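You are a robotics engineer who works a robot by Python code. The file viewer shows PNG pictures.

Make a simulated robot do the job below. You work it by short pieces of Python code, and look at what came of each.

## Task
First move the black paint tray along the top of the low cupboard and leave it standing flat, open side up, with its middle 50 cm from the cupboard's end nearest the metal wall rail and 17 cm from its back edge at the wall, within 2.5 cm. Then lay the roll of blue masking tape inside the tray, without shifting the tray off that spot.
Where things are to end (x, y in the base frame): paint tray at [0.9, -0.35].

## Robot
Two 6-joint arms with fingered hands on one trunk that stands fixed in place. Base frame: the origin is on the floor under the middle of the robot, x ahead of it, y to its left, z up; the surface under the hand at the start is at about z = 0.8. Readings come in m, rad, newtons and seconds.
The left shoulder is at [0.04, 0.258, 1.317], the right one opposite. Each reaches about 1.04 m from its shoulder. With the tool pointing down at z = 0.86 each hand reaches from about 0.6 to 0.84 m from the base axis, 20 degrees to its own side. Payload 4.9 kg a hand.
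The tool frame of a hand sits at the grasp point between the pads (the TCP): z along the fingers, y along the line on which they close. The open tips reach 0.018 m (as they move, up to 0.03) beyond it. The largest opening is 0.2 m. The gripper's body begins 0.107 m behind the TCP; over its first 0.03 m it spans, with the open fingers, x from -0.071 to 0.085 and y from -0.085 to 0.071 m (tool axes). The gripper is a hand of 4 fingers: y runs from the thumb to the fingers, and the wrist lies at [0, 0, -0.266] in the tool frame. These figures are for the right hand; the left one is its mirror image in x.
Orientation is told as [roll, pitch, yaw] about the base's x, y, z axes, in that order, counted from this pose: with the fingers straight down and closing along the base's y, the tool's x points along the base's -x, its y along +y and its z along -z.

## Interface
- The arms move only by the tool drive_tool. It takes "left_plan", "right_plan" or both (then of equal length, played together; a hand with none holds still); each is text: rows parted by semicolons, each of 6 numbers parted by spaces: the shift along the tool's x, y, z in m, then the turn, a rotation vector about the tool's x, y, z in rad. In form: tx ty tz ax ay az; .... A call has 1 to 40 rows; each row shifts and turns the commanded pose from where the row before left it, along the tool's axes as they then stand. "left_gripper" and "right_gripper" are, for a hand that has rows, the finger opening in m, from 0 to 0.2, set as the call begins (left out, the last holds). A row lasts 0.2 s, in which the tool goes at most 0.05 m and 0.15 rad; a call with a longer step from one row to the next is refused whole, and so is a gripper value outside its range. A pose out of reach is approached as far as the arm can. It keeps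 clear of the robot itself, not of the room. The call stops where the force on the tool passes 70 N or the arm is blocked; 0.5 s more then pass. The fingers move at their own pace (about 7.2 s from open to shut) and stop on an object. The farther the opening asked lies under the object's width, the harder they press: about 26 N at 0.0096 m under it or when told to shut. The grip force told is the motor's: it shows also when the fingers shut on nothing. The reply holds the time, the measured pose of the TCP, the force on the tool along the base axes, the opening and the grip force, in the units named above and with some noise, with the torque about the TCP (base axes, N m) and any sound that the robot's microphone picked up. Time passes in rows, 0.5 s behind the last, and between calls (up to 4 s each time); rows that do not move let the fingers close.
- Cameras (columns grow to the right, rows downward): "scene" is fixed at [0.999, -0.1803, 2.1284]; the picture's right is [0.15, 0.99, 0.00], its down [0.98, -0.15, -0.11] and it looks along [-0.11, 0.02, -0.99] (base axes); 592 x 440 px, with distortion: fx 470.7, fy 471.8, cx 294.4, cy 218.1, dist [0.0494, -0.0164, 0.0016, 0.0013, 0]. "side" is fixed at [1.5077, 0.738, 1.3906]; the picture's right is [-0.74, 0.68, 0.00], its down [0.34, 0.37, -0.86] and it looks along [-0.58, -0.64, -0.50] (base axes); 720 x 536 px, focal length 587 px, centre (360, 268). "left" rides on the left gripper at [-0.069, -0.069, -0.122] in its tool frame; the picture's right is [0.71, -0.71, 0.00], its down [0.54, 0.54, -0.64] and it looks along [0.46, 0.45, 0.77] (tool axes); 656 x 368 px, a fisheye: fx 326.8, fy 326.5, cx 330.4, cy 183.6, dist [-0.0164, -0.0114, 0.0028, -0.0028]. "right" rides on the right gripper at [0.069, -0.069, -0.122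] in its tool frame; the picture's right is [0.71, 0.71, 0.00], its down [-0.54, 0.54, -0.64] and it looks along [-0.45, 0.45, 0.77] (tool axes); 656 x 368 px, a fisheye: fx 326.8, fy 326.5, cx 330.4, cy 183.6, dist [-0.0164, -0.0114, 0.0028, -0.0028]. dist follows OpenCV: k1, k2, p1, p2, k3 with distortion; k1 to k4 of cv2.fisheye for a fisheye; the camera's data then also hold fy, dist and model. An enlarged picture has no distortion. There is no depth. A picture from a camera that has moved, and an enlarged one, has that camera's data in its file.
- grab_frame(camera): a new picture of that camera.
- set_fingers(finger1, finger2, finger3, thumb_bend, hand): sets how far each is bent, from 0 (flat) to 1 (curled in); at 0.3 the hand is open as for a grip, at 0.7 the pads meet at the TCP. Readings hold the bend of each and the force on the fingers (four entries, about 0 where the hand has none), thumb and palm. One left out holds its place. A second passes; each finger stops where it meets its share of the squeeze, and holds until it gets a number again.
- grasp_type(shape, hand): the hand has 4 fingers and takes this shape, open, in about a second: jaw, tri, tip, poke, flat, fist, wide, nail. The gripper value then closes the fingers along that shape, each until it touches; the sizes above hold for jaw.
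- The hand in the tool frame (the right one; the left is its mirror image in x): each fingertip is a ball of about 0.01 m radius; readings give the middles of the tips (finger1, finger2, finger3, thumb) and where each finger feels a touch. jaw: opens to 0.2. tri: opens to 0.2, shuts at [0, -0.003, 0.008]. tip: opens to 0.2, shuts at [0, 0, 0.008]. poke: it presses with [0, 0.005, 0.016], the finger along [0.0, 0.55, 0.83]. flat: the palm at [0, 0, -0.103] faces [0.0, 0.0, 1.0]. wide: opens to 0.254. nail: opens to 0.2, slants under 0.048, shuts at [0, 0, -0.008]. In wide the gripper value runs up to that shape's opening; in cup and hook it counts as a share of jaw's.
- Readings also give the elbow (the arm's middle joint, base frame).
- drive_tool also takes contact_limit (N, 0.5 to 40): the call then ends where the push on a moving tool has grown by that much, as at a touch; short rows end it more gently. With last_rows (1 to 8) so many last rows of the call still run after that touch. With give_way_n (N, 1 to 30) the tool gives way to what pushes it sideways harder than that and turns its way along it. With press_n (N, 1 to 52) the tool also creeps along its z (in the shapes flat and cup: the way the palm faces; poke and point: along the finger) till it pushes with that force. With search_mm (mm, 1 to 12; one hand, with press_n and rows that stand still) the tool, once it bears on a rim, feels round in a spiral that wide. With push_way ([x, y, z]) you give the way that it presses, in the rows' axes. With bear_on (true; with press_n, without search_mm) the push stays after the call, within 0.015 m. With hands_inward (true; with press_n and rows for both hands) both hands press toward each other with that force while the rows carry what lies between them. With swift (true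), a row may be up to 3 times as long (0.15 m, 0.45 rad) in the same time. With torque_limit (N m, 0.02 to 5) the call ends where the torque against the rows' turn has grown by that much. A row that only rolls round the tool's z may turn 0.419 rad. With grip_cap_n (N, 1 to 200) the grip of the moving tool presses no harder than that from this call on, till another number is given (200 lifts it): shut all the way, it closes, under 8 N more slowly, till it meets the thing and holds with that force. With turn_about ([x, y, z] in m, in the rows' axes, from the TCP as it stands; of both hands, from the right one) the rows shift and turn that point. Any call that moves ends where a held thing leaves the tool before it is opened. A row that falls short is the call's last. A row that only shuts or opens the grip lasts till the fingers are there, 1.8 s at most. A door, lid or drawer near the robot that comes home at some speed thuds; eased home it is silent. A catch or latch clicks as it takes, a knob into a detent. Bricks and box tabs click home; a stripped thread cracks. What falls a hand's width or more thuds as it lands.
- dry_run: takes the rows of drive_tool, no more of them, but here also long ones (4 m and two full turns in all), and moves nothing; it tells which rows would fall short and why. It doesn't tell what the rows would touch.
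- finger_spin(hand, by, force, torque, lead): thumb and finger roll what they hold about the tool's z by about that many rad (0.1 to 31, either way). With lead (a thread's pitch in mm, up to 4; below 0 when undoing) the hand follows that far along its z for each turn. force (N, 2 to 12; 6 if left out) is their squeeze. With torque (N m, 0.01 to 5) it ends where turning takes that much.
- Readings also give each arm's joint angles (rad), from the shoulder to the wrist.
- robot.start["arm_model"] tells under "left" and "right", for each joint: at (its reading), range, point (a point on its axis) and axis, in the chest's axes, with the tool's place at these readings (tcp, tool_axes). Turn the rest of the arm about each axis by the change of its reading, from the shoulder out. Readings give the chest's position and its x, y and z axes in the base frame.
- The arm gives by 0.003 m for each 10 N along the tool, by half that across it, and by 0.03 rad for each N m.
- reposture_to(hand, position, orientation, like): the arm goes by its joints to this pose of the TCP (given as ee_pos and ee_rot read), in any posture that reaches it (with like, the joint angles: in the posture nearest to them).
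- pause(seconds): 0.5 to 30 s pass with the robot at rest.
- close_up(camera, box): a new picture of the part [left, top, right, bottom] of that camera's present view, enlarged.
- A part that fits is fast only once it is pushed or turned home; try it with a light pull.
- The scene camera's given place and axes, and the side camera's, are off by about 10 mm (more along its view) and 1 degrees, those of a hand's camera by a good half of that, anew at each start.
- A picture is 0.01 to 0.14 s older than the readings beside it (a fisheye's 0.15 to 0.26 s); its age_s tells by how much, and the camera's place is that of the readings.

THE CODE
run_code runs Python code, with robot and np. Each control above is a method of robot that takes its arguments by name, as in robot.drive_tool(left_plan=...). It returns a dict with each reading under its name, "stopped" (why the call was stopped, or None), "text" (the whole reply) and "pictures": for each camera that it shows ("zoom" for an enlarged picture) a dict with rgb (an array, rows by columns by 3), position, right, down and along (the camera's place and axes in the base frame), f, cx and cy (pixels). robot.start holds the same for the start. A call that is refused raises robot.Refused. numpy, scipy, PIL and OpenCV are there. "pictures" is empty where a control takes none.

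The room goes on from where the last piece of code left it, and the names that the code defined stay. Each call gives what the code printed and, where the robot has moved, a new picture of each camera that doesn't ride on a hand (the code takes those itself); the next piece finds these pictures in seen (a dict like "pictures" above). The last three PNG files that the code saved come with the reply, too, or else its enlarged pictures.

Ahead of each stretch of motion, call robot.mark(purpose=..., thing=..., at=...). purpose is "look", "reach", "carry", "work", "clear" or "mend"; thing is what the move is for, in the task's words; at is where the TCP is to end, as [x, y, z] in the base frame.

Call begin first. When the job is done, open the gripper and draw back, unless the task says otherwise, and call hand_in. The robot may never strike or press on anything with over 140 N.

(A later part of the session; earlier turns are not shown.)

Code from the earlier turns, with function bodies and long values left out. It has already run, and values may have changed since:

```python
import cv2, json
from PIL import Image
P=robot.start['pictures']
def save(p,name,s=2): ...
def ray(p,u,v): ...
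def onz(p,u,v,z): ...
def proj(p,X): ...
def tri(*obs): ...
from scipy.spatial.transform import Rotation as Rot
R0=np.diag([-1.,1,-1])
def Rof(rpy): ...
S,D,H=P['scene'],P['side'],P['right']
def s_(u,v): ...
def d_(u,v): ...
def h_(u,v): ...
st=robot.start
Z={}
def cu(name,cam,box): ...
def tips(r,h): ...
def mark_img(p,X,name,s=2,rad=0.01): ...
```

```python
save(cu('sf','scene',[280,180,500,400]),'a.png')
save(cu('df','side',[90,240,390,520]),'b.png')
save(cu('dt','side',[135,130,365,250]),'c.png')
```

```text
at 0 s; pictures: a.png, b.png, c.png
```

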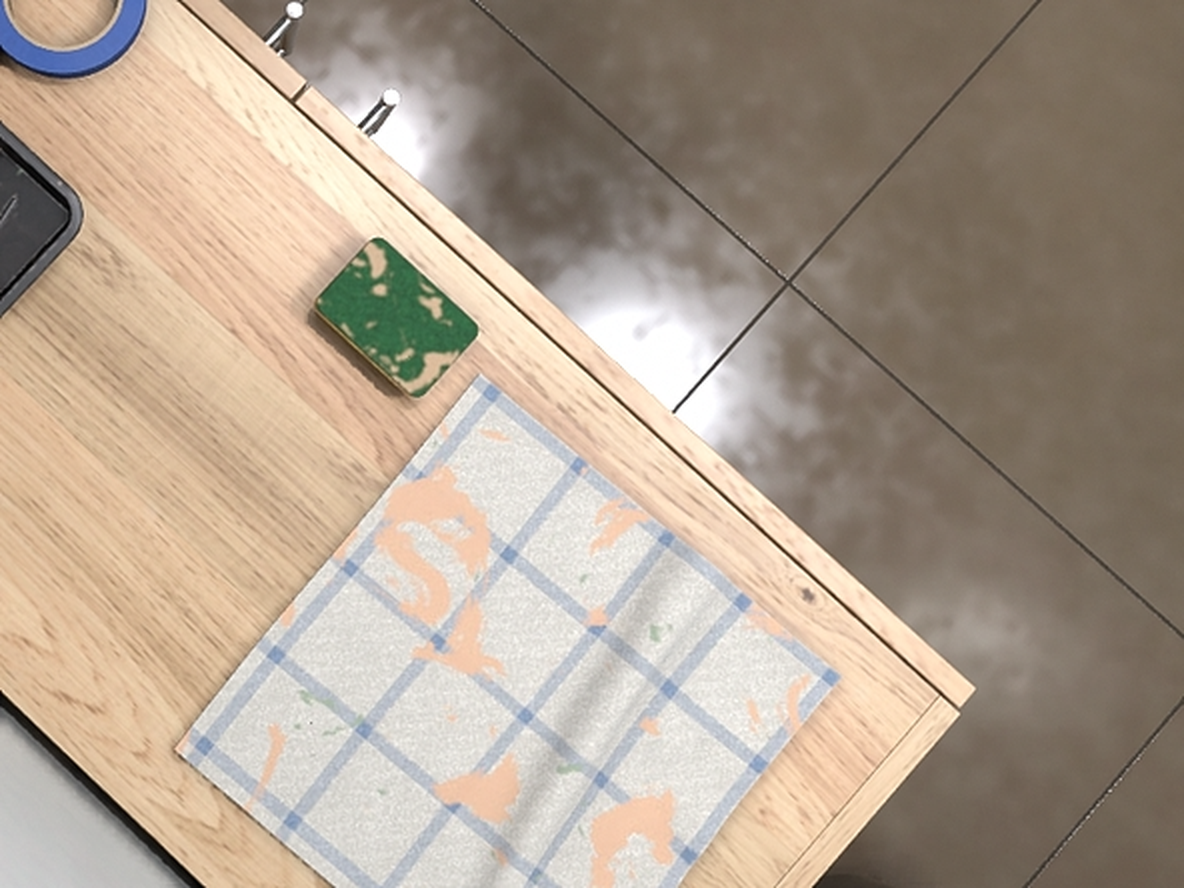

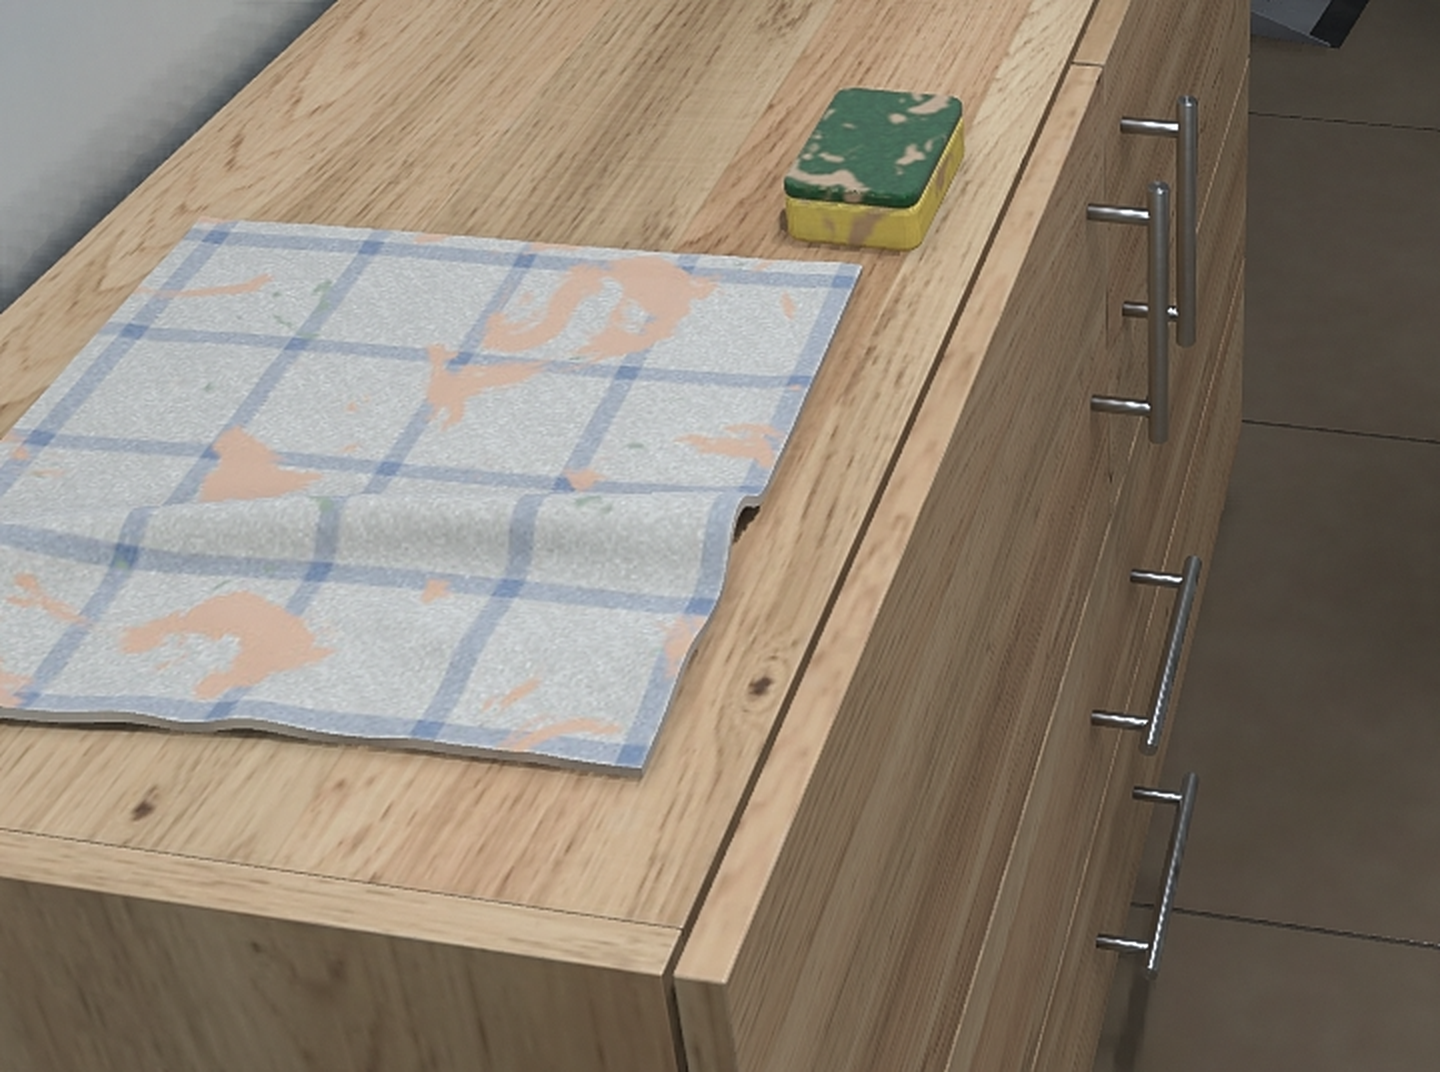

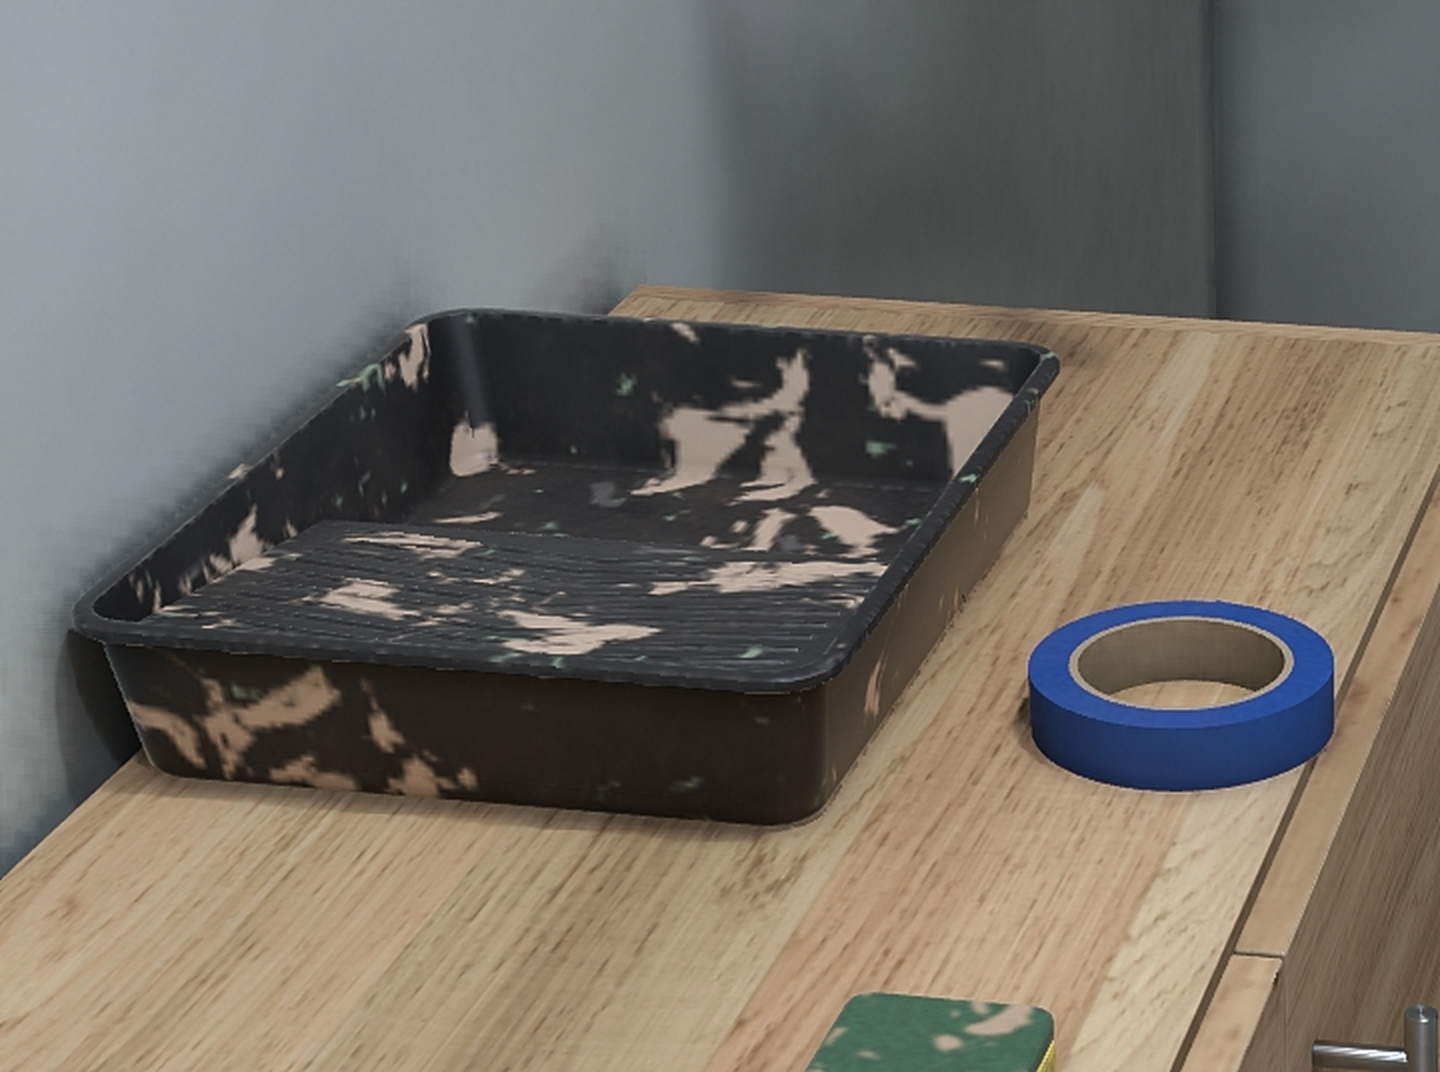

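```python
from scipy.optimize import least_squares
def z_(n,u,v): return (Z[n],(u+.5)/2-.5,(v+.5)/2-.5)
S['cam']='scene';D['cam']='side';H['cam']='right'
def corr(p,c):
    q=dict(p);B=np.stack([p['right'],p['down'],p['along']],1)
    q['position']=p['position']+B@c[:3];B2=B@Rot.from_rotvec(c[3:]).as_matrix()
    q['right'],q['down'],q['along']=B2.T;return q
def nomtips(r,h,rad=0.1115):
    T=np.array([[rad,0,.008],[0,rad,.008],[-rad,0,.008],[0,-rad,.008]])
    if h=='left':T[:,0]*=-1
    return np.array(r[h+'_ee_pos'])+T@Rof(r[h+'_ee_rot']).T
TL,TR=nomtips(st,'left'),nomtips(st,'right')
known=[(TL[0],z_('sl',632,811)),(TL[2],z_('sl',487,136)),(TL[3],z_('sl',214,528)),
(TR[0],z_('sr',624,145)),(TR[1],z_('sr',858,544)),(TR[2],z_('sr',426,790)),
(TL[0],z_('dl',273,853)),(TL[1],z_('dl',1243,872)),(TL[2],z_('dl',1008,525)),(TL[3],z_('dl',172,508)),
(TR[0],z_('dr',1069,299)),(TR[1],z_('dr',852,397)),(TR[2],z_('dr',443,345)),(TR[3],z_('dr',682,256))]
top=[[z_('se',821,70),z_('dr',1278,951)],[z_('se',120,765),z_('dr',141,873)],[z_('sf',975,689),z_('df',724,982)],[z_('sf',310,84),z_('df',1103,65)],
[z_('se',788,96),z_('dr',1225,940)],[z_('sf',960,713),z_('df',661,975)],[z_('sf',808,595),z_('df',761,686)],[s_(1059,1012),z_('df',143,808)]]
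free=[[z_('sf',203,746),z_('df',213,237)],[z_('sf',491,394),z_('df',840,282)],[z_('sf',509,554),z_('df',628,373)],[z_('sf',526,716),z_('df',388,468)],[z_('sf',391,96),z_('df',1158,185)],[z_('sf',294,9),z_('df',1187,100)],
[s_(873,150),d_(1164,855)],[s_(780,244),d_(1003,833)],[s_(647,213),d_(930,737)],[z_('st',694,229),z_('dt',968,478)],[z_('st',421,182),z_('dt',876,448)]]
def unpack(x): return {'scene':x[:6],'side':x[6:12]},x[12],x[13:13+2*len(top)].reshape(-1,2),x[13+2*len(top):].reshape(-1,3)
def e(C,X,o):
    p=corr(o[0],C[o[0]['cam']]); return (proj(p,X)[0]-o[1:])/p['f']
def res(x):
    C,zt,A,B=unpack(x);r=[]
    for c in C.values(): r+=list(c/[.007,.007,.012,.012,.012,.012])
    for X,o in known: r+=list(e(C,X,o)/.0013)
    for a,os in zip(A,top):
        for o in os: r+=list(e(C,np.r_[a,zt],o)/.0007)
    for a,os in zip(B,free):
        for o in os: r+=list(e(C,a,o)/.001)
    return np.array(r)
x0=np.r_[np.zeros(12),.8,np.ravel([tri(*o)[0][:2] for o in top]),np.ravel([tri(*o)[0] for o in free])]
sol=least_squares(res,x0);C,zt,A,B=unpack(sol.x)
print(C,zt,A,B,np.abs(sol.fun).max(),sol.fun.std())
U=A[2]-A[0];print('len',np.linalg.norm(U));U/=np.linalg.norm(U);V=np.array([-U[1],U[0]]);O=A[1]
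print('depth',(A[0]-O)@V,(A[0]-O)@U,'angle',np.arctan2(U[1],U[0]),'goal',O+.5*U+.17*V)
def cc(p,cam=None): return corr(p,C[cam or p['cam']])
def uv(X): return np.array([(X[:2]-O)@U,(X[:2]-O)@V])
def xyz(u,v,z): return np.r_[O+u*U+v*V,z]
def ctri(*os): return tri(*[(cc(o[0]),o[1],o[2]) for o in os])
def conz(o,z): return onz(cc(o[0]),o[1],o[2],z)
tp=ctri(z_('st',916,192),z_('dt',1181,661));print('tape',tp,uv(tp[0]))
print('tape dia',np.linalg.norm(conz(z_('st',812,192),tp[0][2])-conz(z_('st',1020,192),tp[0][2])),np.linalg.norm(conz(z_('st',846,192),tp[0][2])-conz(z_('st',986,192),tp[0][2])))
zr=B[-2,2]
for n,pts in dict(rail=[(160,381),(300,226),(450,71)],front=[(530,70),(700,229),(925,441)],far=[(930,499),(780,659),(615,833)],back=[(150,460),(340,640),(550,835)]).items():
    print(n,[uv(conz(z_('st',*p),zr)) for p in pts])
for n,pts in dict(wellrail=[(250,385),(440,185)],wellstep=[(350,570),(660,243)],wellback=[(240,470),(335,562)]).items():
    print(n,[uv(conz(z_('st',*p),zt+.003)) for p in pts])
X=ctri(z_('st',354,598),z_('dt',325,520));print('step top',X,uv(X[0]))
print('sponge',[uv(conz(z_('sf',*p),zt+.03)) for p in [(312,305),(378,236),(480,328),(415,398)]],'cloth',uv(B[0]),uv(B[1]))
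```

```text
{'scene': array([0.0007, 0.004 , 0.0254, 0.0044, 0.0028, 0.0126]), 'side': array([-0.0045,  0.0013,  0.007 ,  0.0012,  0.0057, -0.0029])} 0.797858759864035 [[ 0.3438 -0.44  ]
 [ 0.6102 -0.7894]
 [ 1.2912  0.291 ]
 [ 0.8171 -0.0748]
 [ 0.3535 -0.457 ]
 [ 1.3044  0.2763]
 [ 1.2119  0.1923]
 [ 1.3976  0.0993]] [[ 1.2408 -0.2218  0.8024]
 [ 1.0462  0.0076  0.8038]
 [ 1.152   0.0005  0.8018]
 [ 1.2572 -0.008   0.8025]
 [ 0.8293 -0.0165  0.7533]
 [ 0.7556 -0.0735  0.7524]
 [ 0.0997  0.2265  0.0516]
 [ 0.2443  0.0302  0.0513]
 [ 0.1458 -0.1959  0.0509]
 [ 0.7385 -0.3469  0.8634]
 [ 0.6783 -0.496   0.8169]] 2.1206496915640427 0.39936743200924735
len 1.1966383261243578
depth 0.4393983440204864 0.002550096924301468 angle 0.657175609999118 goal [ 0.9022 -0.3494]
tape (array([ 0.7305, -0.2307,  0.8243]), [0.0001, 0.0001]) [0.4366 0.3688]
tape dia 0.11260158825995878 0.07578953041093607
rail [array([0.2237, 0.0256]), array([0.2194, 0.133 ]), array([0.219 , 0.2456])]
front [array([0.2496, 0.2746]), array([0.3744, 0.274 ]), array([0.5373, 0.2725])]
far [array([0.5598, 0.2523]), array([0.5595, 0.1401]), array([0.5585, 0.0193])]
back [array([ 0.2492, -0.0069]), array([ 0.3868, -0.0061]), array([ 0.5349, -0.0039])]
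wellrail [array([0.2382, 0.0464]), array([0.2366, 0.196 ])]
wellstep [array([0.3494, 0.0117]), array([0.3482, 0.2549])]
wellback [array([0.2672, 0.0097]), array([0.3403, 0.0092])]
step top (array([ 0.8975, -0.5598,  0.825 ]), [0.0007, 0.0007]) [0.3678 0.0063]
sponge [array([0.7028, 0.326 ]), array([0.7043, 0.3897]), array([0.7949, 0.3903]), array([0.794 , 0.3269])] cloth [0.8461 0.0642] [0.8321 0.3647]
at 0 s; pictures: none, as the robot has not moved
```

```python
U3,V3,Z3=np.r_[U,0],np.r_[V,0],np.array([0,0,1.])
ang=np.arctan2(U[1],U[0]);psi=ang-np.pi/4
def lean(yaw,dirv,deg):
    d=np.array(dirv,float);d/=np.linalg.norm(d)
    return Rot.from_rotvec(np.cross(Z3,d)*np.radians(deg)).as_matrix()@Rof([0,0,yaw])
cmd=[np.array([0.4866,-0.5535,1.0332]),Rof([0,0,-0.415])]
def rows(poses,start=None):
    p,R=start or cmd;out=[]
    for q,Q in poses:
        out.append(' '.join('%.5f'%a for a in np.r_[R.T@(q-p),Rot.from_matrix(R.T@Q).as_rotvec()]));p,R=q,Q
    return '; '.join(out)
for deg in (0,8,12):
    R=lean(psi,V3,deg)
    print(deg,robot.dry_run(right_plan=rows([(xyz(.227,.15,.92),R),(xyz(.227,.15,.848),R),(xyz(.338,.186,.848),R),(xyz(.338,.186,.92),R)]))['text'])
for deg in (0,4,6,8,10):
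    R=lean(psi,[-1,.14,0],deg)
    print(deg,robot.dry_run(right_plan=rows([(xyz(.4366,.3688,.92),R),(xyz(.4366,.3688,.825),R),(xyz(.404,.22,.92),R),(xyz(.404,.22,.827),R)]))['text'])
```

```text
0 right hand would fall short: row 1, 2, 3, 4 (row 1: joint 2 at its end (1 is at the shoulder); short by 0.084 m and 0.087 rad; another posture of the arm reaches the last pose)
right fingertips at the last pose, as now bent (base frame): [[0.656, -0.422, 0.913], [0.778, -0.328, 0.913], [0.873, -0.45, 0.913], [0.75, -0.545, 0.913]]
8 right hand would fall short: row 1, 2, 3, 4 (row 1: joint 2 at its end (1 is at the shoulder); short by 0.084 m and 0.122 rad; another posture of the arm reaches the last pose)
right fingertips at the last pose, as now bent (base frame): [[0.658, -0.423, 0.902], [0.78, -0.329, 0.902], [0.873, -0.45, 0.923], [0.751, -0.545, 0.923]]
12 right hand would fall short: row 1, 2, 3, 4 (row 1: joint 2 at its end (1 is at the shoulder); short by 0.085 m and 0.122 rad; another posture of the arm reaches the last pose)
right fingertips at the last pose, as now bent (base frame): [[0.658, -0.425, 0.897], [0.781, -0.33, 0.897], [0.873, -0.45, 0.929], [0.75, -0.545, 0.929]]
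0 right hand would fall short: row 1, 2, 3, 4 (row 1: joint 2 at its end (1 is at the shoulder); short by 0.291 m and 0.192 rad; no clear posture reaches the last pose from here; it does with the tool turned by [-0.07, -0.524, 0.0] rad about the base axes)
right fingertips at the last pose, as now bent (base frame): [[0.688, -0.355, 0.82], [0.81, -0.261, 0.82], [0.904, -0.383, 0.82], [0.782, -0.478, 0.82]]
4 right hand would fall short: row 1, 2, 3, 4 (row 1: joint 2 at its end (1 is at the shoulder); short by 0.287 m and 0.192 rad; no clear posture reaches the last pose from here; it does with the tool turned by [-0.035, -0.262, 0.0] rad about the base axes)
right fingertips at the last pose, as now bent (base frame): [[0.689, -0.355, 0.812], [0.811, -0.261, 0.819], [0.904, -0.383, 0.827], [0.783, -0.478, 0.82]]
6 right hand would fall short: row 1, 2, 3, 4 (row 1: joint 2 at its end (1 is at the shoulder); short by 0.286 m and 0.209 rad; another posture of the arm reaches the last pose)
right fingertips at the last pose, as now bent (base frame): [[0.689, -0.355, 0.808], [0.811, -0.261, 0.82], [0.904, -0.383, 0.831], [0.783, -0.478, 0.82]]
8 right hand would fall short: row 1, 2, 3, 4 (row 1: joint 2 at its end (1 is at the shoulder); short by 0.284 m and 0.209 rad; another posture of the arm reaches the last pose)
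right fingertips at the last pose, as now bent (base frame): [[0.69, -0.355, 0.804], [0.811, -0.261, 0.819], [0.904, -0.383, 0.835], [0.783, -0.478, 0.82]]
10 right hand would fall short: row 1, 2, 3, 4 (row 1: joint 2 at its end (1 is at the shoulder); short by 0.28 m and 0.227 rad; another posture of the arm reaches the last pose)
right fingertips at the last pose, as now bent (base frame): [[0.691, -0.355, 0.801], [0.811, -0.261, 0.819], [0.904, -0.382, 0.839], [0.783, -0.478, 0.82]]
at 0 s; pictures: scene, side
```

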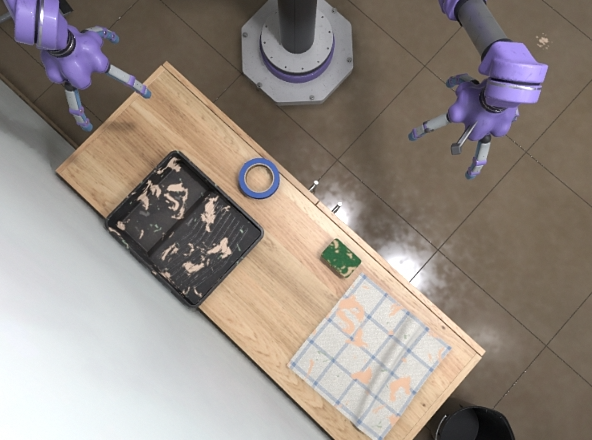

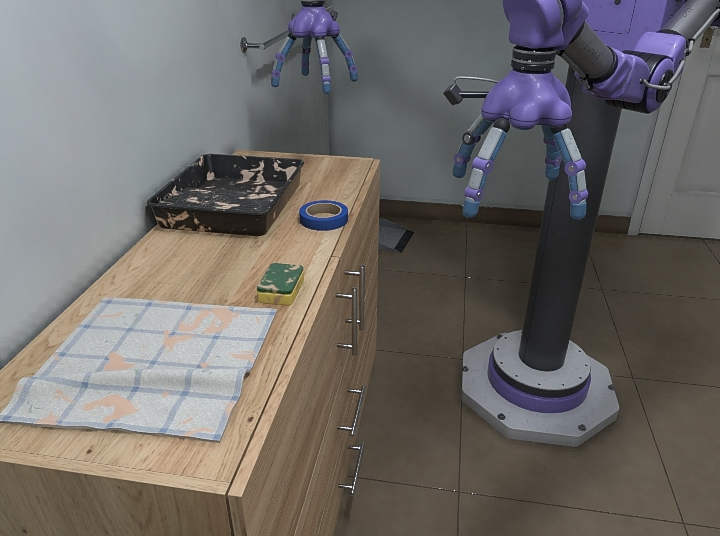

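```python
AM=st['arm_model'];CH=np.array([0,0,1.3167])
def fk(q,h='right',pts=False):
    m=AM[h];R=np.eye(3);t=np.zeros(3);J=[]
    for i in range(7):
        a=np.array(m['axis'][i]);p=np.array(m['point'][i]);J.append(R@p+t+CH)
        if np.linalg.norm(a)<.5: continue
        Q=Rot.from_rotvec(a/np.linalg.norm(a)*(q[i]-m['at'][i])).as_matrix()
        t=t+R@(p-Q@p);R=R@Q
    out=(R@np.array(m['tcp'])+t+CH,R@np.array(m['tool_axes']).T)
    return out+(np.array(J),) if pts else out
idx=[0,1,3,4,5,6]
def ik(p,R,q0,h='right'):
    rg=np.array(AM[h]['range'])[idx]
    def f(x):
        q=np.zeros(7);q[idx]=x;a,b=fk(q,h);return np.r_[a-p,.3*Rot.from_matrix(b@R.T).as_rotvec()]
    s=least_squares(f,np.clip(np.array(q0)[idx],rg[:,0]+1e-4,rg[:,1]-1e-4),bounds=(rg[:,0],rg[:,1]),max_nfev=60)
    q=np.zeros(7);q[idx]=s.x;return q,np.linalg.norm(s.fun)
rng=np.random.default_rng(0)
def allik(p,R,h='right',n=24):
    rg=np.array(AM[h]['range']);out=[]
    for i in range(n):
        q,er=ik(p,R,rng.uniform(rg[:,0],rg[:,1]),h)
        if er<5e-4 and all(np.abs(q-o).max()>.05 for o in out): out.append(q)
    return out
q0=np.array(st['right_joint angles']);print(fk(q0,pts=True))
for name,p,R in [('pre',xyz(.227,.15,.92),lean(psi,V3,10)),('grasp',xyz(.227,.15,.848),lean(psi,V3,10)),('end',xyz(.338,.186,.848),lean(psi,V3,10)),('tape',xyz(.4366,.3688,.825),lean(psi,V3,0)),('place',xyz(.404,.22,.827),lean(psi,[-1,.14,0],8))]:
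    print(name,p)
    for q in allik(p,R): print('  ',q,'elbow',fk(q,pts=True)[2][3],uv(fk(q,pts=True)[2][3]))
```

```text
(array([ 0.487 , -0.5535,  1.0332]), array([[-0.9152,  0.403 ,  0.001 ],
       [ 0.403 ,  0.9152,  0.0009],
       [-0.0005,  0.0013, -1.    ]]), array([[ 0.04  , -0.1817,  1.3167],
       [ 0.04  , -0.2581,  1.3167],
       [ 0.0543, -0.3609,  1.3586],
       [ 0.1185, -0.6009,  1.4457],
       [ 0.2435, -0.6058,  1.4054],
       [ 0.4867, -0.5537,  1.2989],
       [ 0.4868, -0.5536,  1.2439]]))
pre [ 0.6983 -0.532   0.92  ]
   [0.7321 0.427  0.     1.1287 2.5826 2.1923 0.7098] elbow [ 0.2914 -0.4126  1.0859] [-0.0222  0.493 ]
   [ 0.7325  0.4267  0.      1.1283  0.9843 -2.192  -0.8882] elbow [ 0.2915 -0.4126  1.086 ] [-0.0221  0.493 ]
grasp [ 0.6983 -0.532   0.848 ]
   [0.6874 0.4009 0.     1.0241 2.6954 1.9671 0.8352] elbow [ 0.2833 -0.4037  1.0719] [-0.0232  0.505 ]
   [ 0.6879  0.4007  0.      1.0235  0.8422 -1.9668 -1.0178] elbow [ 0.2834 -0.4037  1.072 ] [-0.023  0.505]
end [ 0.7641 -0.4357  0.848 ]
   [0.878  0.2081 0.     0.7669 2.5673 1.8515 0.96  ] elbow [ 0.3419 -0.3352  1.1087] [0.065  0.5235]
   [ 0.8785  0.2079  0.      0.7659  0.5984 -1.8509 -1.0085] elbow [ 0.342  -0.3351  1.1088] [0.0652 0.5235]
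tape [ 0.7305 -0.2307  0.825 ]
   [ 0.8055 -0.0419  0.      0.869   2.4166  2.0624  1.0305] elbow [ 0.3316 -0.2425  1.082 ] [0.1135 0.6032]
   [ 0.8059 -0.042   0.      0.8682  0.6662 -2.0619 -0.7198] elbow [ 0.3317 -0.2424  1.0821] [0.1136 0.6032]
place [ 0.7956 -0.3684  0.827 ]
   [ 0.9888  0.1439  0.      0.5313  0.5766 -1.6585 -1.0666] elbow [ 0.3665 -0.3116  1.141 ] [0.099  0.5271]
   [0.9879 0.1441 0.     0.5328 2.7185 1.6594 1.075 ] elbow [ 0.3663 -0.3117  1.1407] [0.0988 0.5272]
at 0 s; pictures: none, as the robot has not moved
```

```python
def handpts(rad):
    L=[]
    for a in range(4):
        c,s=np.cos(a*np.pi/2),np.sin(a*np.pi/2)
        L+=[[(rad+.012)*c,(rad+.012)*s,.025],[max(rad,.06)*c,max(rad,.06)*s,-.05],[.085*c,.085*s,-.13]]
    L+=[[.085,-.085,-.11],[.085,-.085,-.145]]
    return np.array(L)
def pathinfo(qa,qb,rad=.11,verbose=False):
    pa,pb=fk(qa)[0],fk(qb)[0];mv=9;mz=9;dev=0
    for s in np.linspace(0,1,21):
        p,R,J=fk(qa+(qb-qa)*s,pts=True);W=p+handpts(rad)@R.T
        v=((W[:,:2]-O)@V).min();mv=min(mv,v);mz=min(mz,W[:,2].min())
        t=np.clip((p-pa)@(pb-pa)/max(1e-9,(pb-pa)@(pb-pa)),0,1);d=np.linalg.norm(p-pa-t*(pb-pa));dev=max(dev,d)
        if verbose: print(round(s,2),p,uv(p),R[:,2],round(v,3),round(d,3))
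    return np.array([mv,mz,dev])
qB=np.array([.73,.43,0,1.13,.98,-2.19,-.89])
for (u,v,z,deg) in [(.227,.15,.92,10),(.227,.2,.95,15),(.2,.25,.95,15),(.2,.3,.95,15),(.15,.35,.95,15),(.1,.35,.95,20),(.2,.4,.95,15),(.15,.45,.95,25)]:
    for yaw in (psi,psi-np.pi/2,psi+np.pi/2):
        q,er=ik(xyz(u,v,z),lean(yaw,V3,deg),qB);print((u,v,z,deg,round(yaw,2)),q,round(er,4),pathinfo(q0,q),pathinfo(q0,q,.04)[0])
pathinfo(q0,qB,verbose=True)
```

```text
(0.227, 0.15, 0.92, 10, np.float64(-0.13)) [ 0.7325  0.4267  0.      1.1283  0.9843 -2.192  -0.8882] 0.0 [-0.1593  0.8633  0.4174] -0.14252906684625488
(0.227, 0.15, 0.92, 10, np.float64(-1.7)) [ 0.7327  0.4267  0.      1.128   0.9842 -2.1919  0.6824] 0.0 [-0.162   0.8672  0.4174] -0.14207872848927094
(0.227, 0.15, 0.92, 10, np.float64(1.44)) [ 0.7324  0.4269  0.      1.1284  0.9844 -2.192  -2.459 ] 0.0 [-0.152   0.8607  0.4174] -0.1405780955221853
(0.227, 0.2, 0.95, 15, np.float64(-0.13)) [ 0.5957  0.4046  0.      1.4425  1.0656 -2.3805 -0.6815] 0.0 [-0.1045  0.884   0.373 ] -0.0833312215106424
(0.227, 0.2, 0.95, 15, np.float64(-1.7)) [ 0.5958  0.4046  0.      1.4423  1.0656 -2.3804  0.8892] 0.0 [-0.1011  0.8877  0.373 ] -0.08507778500153247
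(0.227, 0.2, 0.95, 15, np.float64(1.44)) [ 0.5956  0.4047  0.      1.4426  1.0658 -2.3804 -2.2523] 0.0 [-0.0978  0.8817  0.373 ] -0.0843263420726835
(0.2, 0.25, 0.95, 15, np.float64(-0.13)) [ 0.4527  0.4403  0.      1.6672  1.2501 -2.5422 -0.48  ] 0.0 [-0.0597  0.8831  0.3425] -0.037935210698479695
(0.2, 0.25, 0.95, 15, np.float64(-1.7)) [ 0.4529  0.4403  0.      1.667   1.2501 -2.5422  1.0906] 0.0 [-0.0653  0.8862  0.3425] -0.040445211250024427
(0.2, 0.25, 0.95, 15, np.float64(1.44)) [ 0.4526  0.4405  0.      1.6673  1.2502 -2.5421 -2.0509] 0.0 [-0.0634  0.8813  0.3425] -0.040934720335045714
(0.2, 0.3, 0.95, 15, np.float64(-0.13)) [ 0.3782  0.3859  0.      1.8095  1.3485 -2.7113 -0.2999] 0.0 [-0.0264  0.8771  0.3217] -0.005211136966509624
(0.2, 0.3, 0.95, 15, np.float64(-1.7)) [ 0.3783  0.386   0.      1.8093  1.3485 -2.7112  1.2708] 0.0 [-0.0364  0.8793  0.3217] -0.008659032794696375
(0.2, 0.3, 0.95, 15, np.float64(1.44)) [ 0.3781  0.3862  0.      1.8096  1.3486 -2.7111 -1.8707] 0.0 [-0.0364  0.8771  0.3217] -0.008570229625668557
(0.15, 0.35, 0.95, 15, np.float64(-0.13)) [ 0.2013  0.5072  0.      2.0403  1.6166 -2.8397 -0.0398] 0.0 [0.0148 0.8772 0.2969] 0.04389224488148002
(0.15, 0.35, 0.95, 15, np.float64(-1.7)) [ 0.2014  0.5073  0.      2.0402  1.6167 -2.8396  1.5309] 0.0 [0.0062 0.8786 0.2969] 0.04299388192384301
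(0.15, 0.35, 0.95, 15, np.float64(1.44)) [ 0.2011  0.5075  0.      2.0404  1.6165 -2.8391 -1.6109] 0.0 [0.0062 0.879  0.2969] 0.04187563064966013
(0.1, 0.35, 0.95, 20, np.float64(-0.13)) [ 0.0167  0.7761  0.      2.1788  1.4759 -2.464  -0.1675] 0.0 [0.0604 0.8827 0.2831] 0.0926937823098831
(0.1, 0.35, 0.95, 20, np.float64(-1.7)) [ 0.0168  0.7761  0.      2.1786  1.476  -2.464   1.4032] 0.0 [0.0455 0.8857 0.2831] 0.08834184770613299
(0.1, 0.35, 0.95, 20, np.float64(1.44)) [ 0.0165  0.7766  0.      2.1788  1.4758 -2.4634 -1.7384] 0.0 [0.0454 0.8813 0.2831] 0.08699215349652852
(0.2, 0.4, 0.95, 15, np.float64(-0.13)) [ 0.2075  0.1838  0.      2.0635  1.2683 -2.8623 -0.1853] 0.0183 [0.0403 0.8518 0.2824] 0.06448585088356376
(0.2, 0.4, 0.95, 15, np.float64(-1.7)) [ 0.2076  0.184   0.      2.0634  1.2687 -2.8623  1.3856] 0.0183 [0.0232 0.8534 0.2824] 0.06060209442037439
(0.2, 0.4, 0.95, 15, np.float64(1.44)) [ 0.2074  0.1841  0.      2.0636  1.2688 -2.8623 -1.7559] 0.0183 [0.0233 0.8538 0.2824] 0.06012948057301081
(0.15, 0.45, 0.95, 25, np.float64(-0.13)) [-0.0019 -0.0447  0.      2.3227  0.6981 -2.6704 -0.5677] 0.0 [0.1085 0.8606 0.2604] 0.1469876141017221
(0.15, 0.45, 0.95, 25, np.float64(-1.7)) [-0.0017 -0.0444  0.      2.3226  0.6989 -2.6709  1.0037] 0.0 [0.1089 0.8658 0.2604] 0.1457599878492687
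(0.15, 0.45, 0.95, 25, np.float64(1.44)) [-0.002  -0.0444  0.      2.3228  0.6987 -2.6706 -2.1381] 0.0 [0.109  0.8593 0.2604] 0.14745468578117366
0.0 [ 0.487  -0.5535  1.0332] [0.0467 0.262 ] [ 0.001   0.0009 -1.    ] 0.155 0.0
0.05 [ 0.5364 -0.5367  1.0463] [0.096  0.2452] [ 0.1996  0.1439 -0.9693] 0.145 0.038
0.1 [ 0.5861 -0.5267  1.0724] [0.1414 0.2227] [ 0.4005  0.2565 -0.8797] 0.129 0.084
0.15 [ 0.6327 -0.5268  1.1091] [0.1783 0.1942] [ 0.5892  0.3259 -0.7394] 0.104 0.137
0.2 [ 0.6731 -0.5389  1.1529] [0.2028 0.1599] [ 0.7519  0.3432 -0.5629] 0.061 0.194
0.25 [ 0.7046 -0.5638  1.1987] [0.2126 0.121 ] [ 0.8778  0.3049 -0.3695] 0.016 0.25
0.3 [ 0.7259 -0.6004  1.241 ] [0.2071 0.0789] [ 0.96    0.2136 -0.1808] -0.031 0.301
0.35 [ 0.7368 -0.6464  1.2745] [0.1876 0.0359] [ 0.9968  0.078  -0.0182] -0.073 0.346
0.4 [ 0.7384 -0.6977  1.2947] [ 0.1575 -0.0057] [ 0.991  -0.0883  0.1003] -0.11 0.381
0.45 [ 0.7327 -0.7496  1.2988] [ 0.1213 -0.0433] [ 0.9497 -0.2679  0.1623] -0.137 0.405
0.5 [ 0.7224 -0.7968  1.2857] [ 0.0843 -0.0744] [ 0.8822 -0.442   0.1622] -0.152 0.417
0.55 [ 0.7103 -0.8345  1.2565] [ 0.0517 -0.0969] [ 0.799  -0.5926  0.1021] -0.156 0.417
0.6 [ 0.699  -0.8586  1.2141] [ 0.0281 -0.109 ] [ 0.7095 -0.7047 -0.0091] -0.148 0.406
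0.65 [ 0.6902 -0.8661  1.1627] [ 0.0165 -0.1096] [ 0.621  -0.7679 -0.1571] -0.153 0.384
0.7 [ 0.685  -0.8559  1.1074] [ 0.0186 -0.0984] [ 0.5378 -0.778  -0.3248] -0.159 0.35
0.75 [ 0.6834 -0.8285  1.0534] [ 0.0341 -0.0756] [ 0.4611 -0.7368 -0.4945] -0.156 0.307
0.8 [ 0.6848 -0.7858  1.0053] [ 0.0613 -0.0427] [ 0.3897 -0.6518 -0.6506] -0.141 0.256
0.85 [ 0.6879 -0.731   0.9665] [ 0.0972 -0.0013] [ 0.3206 -0.5353 -0.7815] -0.112 0.197
0.9 [ 0.6916 -0.6683  0.9392] [0.1384 0.0461] [ 0.251  -0.4018 -0.8807] -0.069 0.133
0.95 [ 0.6948 -0.6017  0.9239] [0.1817 0.0969] [ 0.1792 -0.2667 -0.947 ] -0.012 0.066
1.0 [ 0.6971 -0.5351  0.9199] [0.2242 0.1482] [ 0.1055 -0.1437 -0.984 ] 0.059 0.0
at 0 s; pictures: none, as the robot has not moved
```

```python
import time
m=AM['right'];AX=[np.array(a)/max(np.linalg.norm(a),1e-9) for a in m['axis']];PT=np.array(m['point'])
def fkb(Q):
    n=len(Q);R=np.tile(np.eye(3),(n,1,1));t=np.zeros((n,3));J={}
    for k,i in enumerate(idx):
        J[i]=R@PT[i]+t+CH
        M=Rot.from_rotvec(AX[i][None]*(Q[:,k]-m['at'][i])[:,None]).as_matrix()
        t=t+np.einsum('nij,nj->ni',R,PT[i]-M@PT[i]);R=R@M
    return R@np.array(m['tcp'])+t+CH,R@Rot.from_matrix(np.array(m['tool_axes']).T).as_matrix(),J
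RG=np.array(m['range'])[idx]
def plan(qa,qb,N=32,wj=.12,wr=.22):
    a,b=qa[idx],qb[idx];HP=handpts(.09)
    def f(x):
        Q=np.vstack([a,x.reshape(-1,6),b]);p,R,J=fkb(Q)
        dr=Rot.from_matrix(np.einsum('nji,njk->nik',R[:-1],R[1:])).as_rotvec()
        W=p[:,None]+np.einsum('nij,kj->nki',R,HP);v=((W[:,:,:2]-O)@V).min(1);zz=W[:,:,2].min(1)
        s=np.linspace(0,1,N+1)
        return np.r_[np.diff(p,axis=0).ravel()*1.3,wr*dr.ravel(),wj*np.diff(Q,axis=0).ravel(),.3*np.diff(Q,2,axis=0).ravel(),
            2*np.minimum(0,v-np.interp(s,[0,.8,1],[.11,.09,.04])),2*np.minimum(0,zz-np.interp(s,[0,.8,1],[.93,.91,.86])),
            np.minimum(0,Q-RG[:,0]-.15).ravel(),np.maximum(0,Q-RG[:,1]+.15).ravel()]
    s=least_squares(f,np.linspace(a,b,N+1)[1:-1].ravel(),max_nfev=40)
    return np.vstack([a,s.x.reshape(-1,6),b]),s.cost
qs,_=ik(cmd[0],cmd[1],q0);PL={}
for k in (0,-1):
    t0=time.time();qb,er=ik(xyz(.227,.15,.92),lean(psi+k*np.pi/2,V3,10),qB)
    Q,c=plan(qs,qb);p,R,J=fkb(Q);PL[k]=Q
    dr=Rot.from_matrix(np.einsum('nji,njk->nik',R[:-1],R[1:])).magnitude()
    print(k,c,'len',np.linalg.norm(np.diff(p,axis=0),axis=1).sum(),'rot',dr.sum(),dr.max(),time.time()-t0)
    for i in range(0,33,2): print(Q[i].round(2),uv(p[i]).round(3),p[i,2].round(3),R[i,:,2].round(2),'el',J[3][i].round(2),'wr',uv(J[5][i]).round(2),J[5][i,2].round(2))
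```

```text
0 0.017357737930213852 len 0.2902945681281727 rot 2.393584228851889 0.1118464948325529 2.307091236114502
[-0.33  1.98  1.78 -1.63  1.38  1.81] [0.046 0.262] 1.033 [ 0. -0. -1.] el [ 0.12 -0.6   1.45] wr [0.05 0.26] 1.3
[-0.38  1.98  1.71 -1.44  1.21  1.7 ] [0.074 0.245] 1.025 [ 0.1   0.11 -0.99] el [ 0.12 -0.6   1.44] wr [0.04 0.24] 1.29
[-0.43  1.98  1.65 -1.24  1.03  1.57] [0.102 0.228] 1.017 [ 0.22  0.2  -0.96] el [ 0.13 -0.6   1.44] wr [0.02 0.22] 1.27
[-0.48  1.97  1.61 -1.02  0.86  1.43] [0.128 0.212] 1.009 [ 0.34  0.28 -0.9 ] el [ 0.14 -0.6   1.43] wr [0.01 0.21] 1.25
[-0.53  1.94  1.6  -0.78  0.68  1.26] [0.152 0.199] 1.003 [ 0.47  0.33 -0.82] el [ 0.14 -0.61  1.42] wr [-0.    0.21] 1.22
[-0.57  1.91  1.61 -0.52  0.49  1.07] [0.172 0.189] 0.998 [ 0.59  0.34 -0.73] el [ 0.13 -0.61  1.4 ] wr [-0.01  0.21] 1.19
[-0.58  1.86  1.66 -0.24  0.29  0.85] [0.187 0.182] 0.997 [ 0.71  0.31 -0.63] el [ 0.13 -0.62  1.39] wr [-0.01  0.23] 1.17
[-0.56  1.78  1.74  0.04  0.08  0.61] [0.195 0.18 ] 1.001 [ 0.8   0.23 -0.56] el [ 0.11 -0.62  1.37] wr [-0.01  0.26] 1.15
[-0.5   1.67  1.83  0.31 -0.16  0.36] [0.195 0.181] 1.004 [ 0.85  0.12 -0.52] el [ 0.09 -0.63  1.33] wr [-0.    0.29] 1.14
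[-0.39  1.52  1.9   0.56 -0.41  0.1 ] [0.191 0.183] 1.006 [ 0.86  0.02 -0.52] el [ 0.06 -0.63  1.29] wr [0.01 0.32] 1.14
[-0.26  1.34  1.94  0.77 -0.68 -0.14] [0.189 0.184] 1.006 [ 0.83 -0.06 -0.56] el [ 0.05 -0.62  1.23] wr [0.02 0.33] 1.15
[-0.09  1.15  1.92  0.93 -0.97 -0.35] [0.192 0.181] 1.003 [ 0.77 -0.1  -0.63] el [ 0.06 -0.6   1.16] wr [0.04 0.33] 1.17
[ 0.08  0.98  1.86  1.06 -1.28 -0.51] [0.198 0.176] 0.998 [ 0.7  -0.11 -0.71] el [ 0.09 -0.57  1.11] wr [0.07 0.31] 1.19
[ 0.24  0.81  1.75  1.12 -1.57 -0.63] [0.207 0.168] 0.986 [ 0.6  -0.11 -0.8 ] el [ 0.13 -0.53  1.08] wr [0.1  0.29] 1.2
[ 0.4   0.66  1.59  1.12 -1.82 -0.73] [0.215 0.159] 0.962 [ 0.46 -0.11 -0.88] el [ 0.19 -0.49  1.06] wr [0.14 0.26] 1.2
[ 0.57  0.53  1.38  1.07 -2.03 -0.82] [0.222 0.151] 0.939 [ 0.3  -0.12 -0.95] el [ 0.24 -0.45  1.06] wr [0.18 0.22] 1.19
[ 0.73  0.43  1.13  0.98 -2.19 -0.89] [0.227 0.15 ] 0.92 [ 0.11 -0.14 -0.98] el [ 0.29 -0.41  1.09] wr [0.23 0.2 ] 1.18
-1 0.01644499384086368 len 0.29811248104417587 rot 2.60122483790418 0.10134678727076642 1.7591114044189453
[-0.33  1.98  1.78 -1.63  1.38  1.81] [0.046 0.262] 1.033 [ 0. -0. -1.] el [ 0.12 -0.6   1.45] wr [0.05 0.26] 1.3
[-0.37  1.97  1.72 -1.44  1.21  1.76] [0.076 0.249] 1.027 [ 0.1   0.12 -0.99] el [ 0.12 -0.6   1.44] wr [0.04 0.24] 1.29
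[-0.41  1.96  1.67 -1.25  1.05  1.71] [0.106 0.236] 1.021 [ 0.22  0.22 -0.95] el [ 0.13 -0.6   1.43] wr [0.02 0.23] 1.27
[-0.45  1.95  1.64 -1.04  0.88  1.64] [0.134 0.224] 1.015 [ 0.34  0.3  -0.89] el [ 0.13 -0.61  1.43] wr [0.01 0.22] 1.25
[-0.5   1.92  1.63 -0.82  0.69  1.56] [0.16  0.214] 1.01 [ 0.47  0.36 -0.81] el [ 0.13 -0.61  1.41] wr [0.   0.21] 1.23
[-0.53  1.88  1.65 -0.58  0.49  1.45] [0.183 0.206] 1.008 [ 0.6   0.37 -0.71] el [ 0.13 -0.61  1.4 ] wr [-0.    0.23] 1.2
[-0.54  1.83  1.71 -0.33  0.28  1.32] [0.2   0.201] 1.008 [ 0.72  0.34 -0.61] el [ 0.12 -0.62  1.38] wr [-0.01  0.25] 1.17
[-0.53  1.74  1.79 -0.07  0.04  1.17] [0.209 0.2  ] 1.009 [ 0.81  0.25 -0.53] el [ 0.1  -0.63  1.36] wr [-0.    0.28] 1.15
[-0.47  1.62  1.88  0.18 -0.2   1.02] [0.206 0.199] 1.009 [ 0.87  0.13 -0.48] el [ 0.08 -0.63  1.32] wr [0.   0.31] 1.14
[-0.38  1.46  1.95  0.41 -0.46  0.87] [0.2   0.198] 1.009 [ 0.88  0.01 -0.48] el [ 0.06 -0.63  1.27] wr [0.01 0.34] 1.14
[-0.26  1.28  1.99  0.62 -0.73  0.74] [0.196 0.196] 1.008 [ 0.85 -0.09 -0.52] el [ 0.04 -0.62  1.21] wr [0.03 0.35] 1.14
[-0.11  1.09  1.98  0.78 -1.03  0.65] [0.196 0.192] 1.004 [ 0.79 -0.15 -0.59] el [ 0.05 -0.59  1.14] wr [0.05 0.35] 1.16
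[ 0.06  0.91  1.92  0.9  -1.33  0.6 ] [0.2   0.185] 0.998 [ 0.71 -0.19 -0.68] el [ 0.09 -0.55  1.09] wr [0.08 0.34] 1.18
[ 0.23  0.75  1.81  0.98 -1.61  0.6 ] [0.207 0.175] 0.985 [ 0.6  -0.2  -0.77] el [ 0.13 -0.51  1.06] wr [0.11 0.31] 1.19
[ 0.39  0.62  1.63  1.01 -1.85  0.61] [0.215 0.163] 0.962 [ 0.46 -0.19 -0.87] el [ 0.19 -0.47  1.05] wr [0.15 0.28] 1.19
[ 0.56  0.51  1.4   1.01 -2.04  0.64] [0.222 0.153] 0.939 [ 0.3  -0.17 -0.94] el [ 0.24 -0.44  1.06] wr [0.19 0.24] 1.19
[ 0.73  0.43  1.13  0.98 -2.19  0.68] [0.227 0.15 ] 0.92 [ 0.11 -0.14 -0.98] el [ 0.29 -0.41  1.09] wr [0.23 0.2 ] 1.18
at 0 s; pictures: none, as the robot has not moved
```

```python
from scipy.interpolate import CubicSpline
from scipy.optimize import brentq
Q=PL[0];cs=CubicSpline(np.linspace(0,1,len(Q)),Q)
sc=brentq(lambda s:cs(s)[4],0,1);N=30
def samp(frac):
    k=np.floor(sc*N)+frac;t=np.arange(N+1)/N;tc=k/N
    e_=lambda t:t-.5*np.sin(2*np.pi*t)/(2*np.pi)*.5
    return e_(t)+(sc-e_(tc))*np.sin(np.pi*t)/np.sin(np.pi*tc)
p,R,J=fkb(cs(samp(.25)));APP=list(zip(p[1:],R[1:]))
print('max rot',Rot.from_matrix(np.einsum('nji,njk->nik',R[:-1],R[1:])).magnitude().max(), cs(samp(.25))[12:18,4])
Rt=lean(psi,V3,10);APP[-1]=(xyz(.227,.15,.92),Rt)
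for pert in ([0,0,0],[.006,0,0],[-.006,0,0],[0,.006,0],[0,-.006,0]):
    E=Rot.from_rotvec(pert).as_matrix()
    print(pert,robot.dry_run(right_plan=rows([(a,b@E) for a,b in APP]+[(xyz(.227,.15,.848),Rt),(xyz(.338,.186,.848),Rt),(xyz(.338,.186,.92),Rt)]))['text'])
for deg in (4,6,8):
    Rp=lean(psi,[-1,.14,0],deg)
    print(deg,robot.dry_run(right_plan=rows(APP+[(xyz(.4366,.3688,.92),Rp),(xyz(.4366,.3688,.822),Rp),(xyz(.404,.22,.92),Rp),(xyz(.404,.22,.824),Rp)]))['text'])
```

```text
max rot 0.09835643495330051 [ 0.1848  0.038  -0.117  -0.2795 -0.4492 -0.6257]
[0, 0, 0] every row is in reach
right fingertips at the last pose, as now bent (base frame): [[0.658, -0.424, 0.9], [0.78, -0.33, 0.9], [0.872, -0.45, 0.926], [0.75, -0.545, 0.926]]
[0.006, 0, 0] right hand would fall short: row 27, 28, 29, 30, 31, 32, 33 (row 27: joint 2 at its end (1 is at the shoulder); short by 0.008 m and 0.07 rad; another posture of the arm reaches the last pose)
right fingertips at the last pose, as now bent (base frame): [[0.658, -0.424, 0.899], [0.78, -0.33, 0.899], [0.873, -0.45, 0.926], [0.75, -0.545, 0.926]]
[-0.006, 0, 0] every row is in reach
right fingertips at the last pose, as now bent (base frame): [[0.658, -0.424, 0.899], [0.78, -0.33, 0.899], [0.872, -0.45, 0.926], [0.75, -0.545, 0.926]]
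[0, 0.006, 0] every row is in reach
right fingertips at the last pose, as now bent (base frame): [[0.658, -0.424, 0.899], [0.78, -0.33, 0.899], [0.872, -0.45, 0.926], [0.75, -0.545, 0.926]]
[0, -0.006, 0] right hand would fall short: row 27, 28, 29, 30, 31, 32, 33 (row 27: joint 2 at its end (1 is at the shoulder); short by 0.007 m and 0.052 rad; another posture of the arm reaches the last pose)
right fingertips at the last pose, as now bent (base frame): [[0.658, -0.424, 0.899], [0.78, -0.33, 0.899], [0.872, -0.45, 0.926], [0.75, -0.545, 0.926]]
4 right hand would fall short: row 34 (row 34: the arm is stretched; short by 0.009 m and 0.0 rad; no clear posture reaches the last pose from here; it does with the tool turned by [-0.035, -0.262, 0.0] rad about the base axes)
right fingertips at the last pose, as now bent (base frame): [[0.688, -0.355, 0.809], [0.81, -0.26, 0.817], [0.904, -0.382, 0.824], [0.782, -0.478, 0.817]]
6 every row is in reach
right fingertips at the last pose, as now bent (base frame): [[0.689, -0.355, 0.805], [0.81, -0.261, 0.817], [0.904, -0.383, 0.828], [0.782, -0.478, 0.817]]
8 every row is in reach
right fingertips at the last pose, as now bent (base frame): [[0.69, -0.355, 0.802], [0.811, -0.261, 0.817], [0.904, -0.383, 0.832], [0.783, -0.478, 0.817]]
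at 0 s; pictures: scene, side
```

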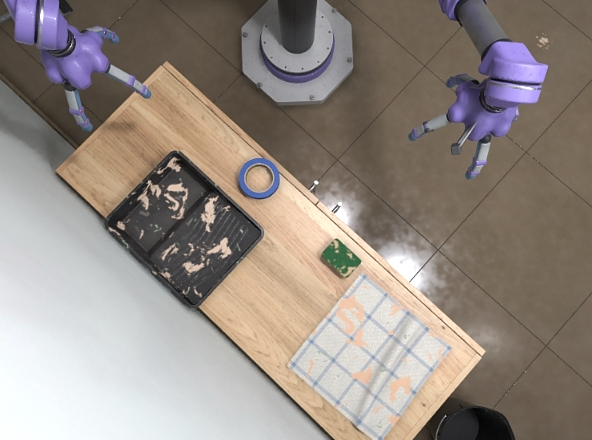

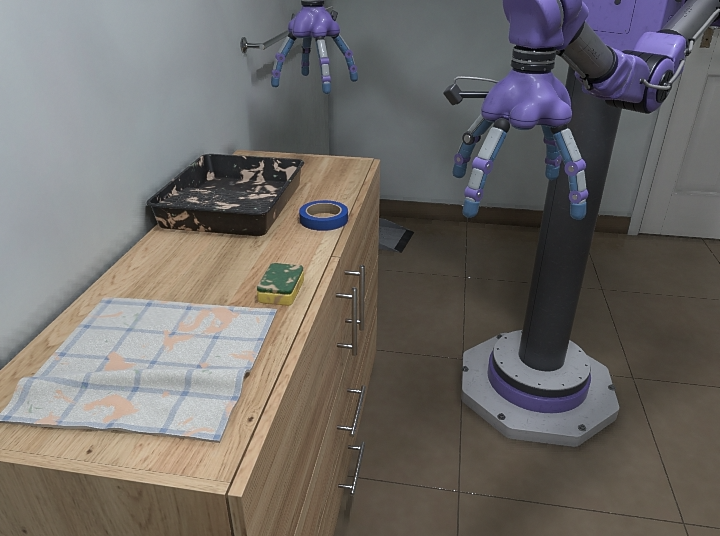

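```python
def q7(x): q=np.zeros(7);q[idx]=x;return q
for j in (18,19,20,21,22):
    print(j,Q[j],pathinfo(qs,q7(Q[j])))
pathinfo(qs,q7(Q[20]),verbose=True)
for j in (20,21):
    p_,R_=fk(q7(Q[j]));print(j,p_,Rot.from_matrix(R_@R0.T).as_euler('xyz'))
    for q in allik(p_,R_,n=30): print('  ',q)
```

```text
18 [-0.3935  1.5223  1.9015  0.5557 -0.4064  0.0976] [0.0917 0.9005 0.146 ]
19 [-0.3287  1.4348  1.9243  0.6655 -0.539  -0.0271] [0.0923 0.8998 0.1555]
20 [-0.2563  1.3423  1.9356  0.7659 -0.6776 -0.1448] [0.0846 0.8991 0.1649]
21 [-0.1778  1.2481  1.9345  0.8559 -0.8221 -0.2532] [0.0698 0.8985 0.1754]
22 [-0.095   1.1548  1.9208  0.9347 -0.9712 -0.3506] [0.0514 0.898  0.1882]
0.0 [ 0.4866 -0.5535  1.0332] [0.0463 0.2623] [-0. -0. -1.] 0.155 0.0
0.05 [ 0.5009 -0.5222  1.0275] [0.0767 0.2784] [ 0.0676  0.1219 -0.9902] 0.178 0.029
0.1 [ 0.5165 -0.4924  1.027 ] [0.1073 0.2924] [ 0.14    0.2365 -0.9615] 0.199 0.056
0.15 [ 0.5333 -0.4653  1.0311] [0.1371 0.3035] [ 0.2165  0.3397 -0.9153] 0.214 0.08
0.2 [ 0.551  -0.4419  1.0392] [0.1654 0.3113] [ 0.2961  0.4277 -0.854 ] 0.224 0.102
0.25 [ 0.5692 -0.423   1.0506] [0.1914 0.3151] [ 0.3776  0.4975 -0.781 ] 0.23 0.121
0.3 [ 0.5876 -0.4092  1.0642] [0.2144 0.3148] [ 0.4593  0.5469 -0.6999] 0.228 0.137
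0.35 [ 0.6058 -0.4008  1.0789] [0.2339 0.3104] [ 0.5399  0.5746 -0.6151] 0.224 0.149
0.4 [ 0.6232 -0.3979  1.0935] [0.2495 0.302 ] [ 0.6174  0.5803 -0.5311] 0.213 0.158
0.45 [ 0.6395 -0.4003  1.1069] [0.2609 0.2902] [ 0.6903  0.5648 -0.4521] 0.199 0.163
0.5 [ 0.6541 -0.4076  1.1179] [0.2681 0.2755] [ 0.7569  0.53   -0.3824] 0.181 0.165
0.55 [ 0.6667 -0.4189  1.1257] [0.2711 0.2588] [ 0.8154  0.4787 -0.3255] 0.162 0.163
0.6 [ 0.677  -0.4335  1.1294] [0.2703 0.241 ] [ 0.8646  0.4143 -0.2844] 0.143 0.159
0.65 [ 0.6844 -0.45    1.1286] [0.2661 0.2233] [ 0.9031  0.341  -0.2609] 0.124 0.15
0.7 [ 0.6889 -0.4675  1.123 ] [0.259  0.2068] [ 0.93    0.2634 -0.2563] 0.109 0.138
0.75 [ 0.6902 -0.4847  1.1125] [0.2495 0.1924] [ 0.9446  0.186  -0.2704] 0.096 0.123
0.8 [ 0.6881 -0.5003  1.0975] [0.2384 0.1813] [ 0.9464  0.1134 -0.3023] 0.088 0.104
0.85 [ 0.6828 -0.5133  1.0785] [0.2262 0.1743] [ 0.9354  0.0497 -0.35  ] 0.085 0.082
0.9 [ 0.6741 -0.5227  1.0563] [0.2136 0.1721] [ 0.9117 -0.0016 -0.4108] 0.086 0.057
0.95 [ 0.6623 -0.5279  1.0317] [0.2011 0.1752] [ 0.8759 -0.0377 -0.4811] 0.087 0.03
1.0 [ 0.6476 -0.5284  1.0058] [0.1891 0.1838] [ 0.8285 -0.0568 -0.5571] 0.092 0.0
20 [ 0.6476 -0.5284  1.0058] [ 0.5391 -0.8643 -0.7349]
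   [-0.257   1.3436  0.      1.9354 -2.7243  0.6765  2.6493]
   [-0.2563  1.3423  0.      1.9356  0.7659 -0.6776 -0.1448]
   [-0.5393  1.7989  0.      1.9356  0.2812 -0.4782  0.6511]
21 [ 0.6487 -0.5286  1.0048] [ 0.4699 -0.8501 -0.6952]
   [-0.5722  1.8931  0.      1.9345  0.3237 -0.4976  0.7022]
   [-0.1784  1.2491  0.      1.9343 -2.7144  0.821   2.4601]
   [-0.1778  1.2481  0.      1.9345  0.8559 -0.8221 -0.2532]
at 0 s; pictures: none, as the robot has not moved
```

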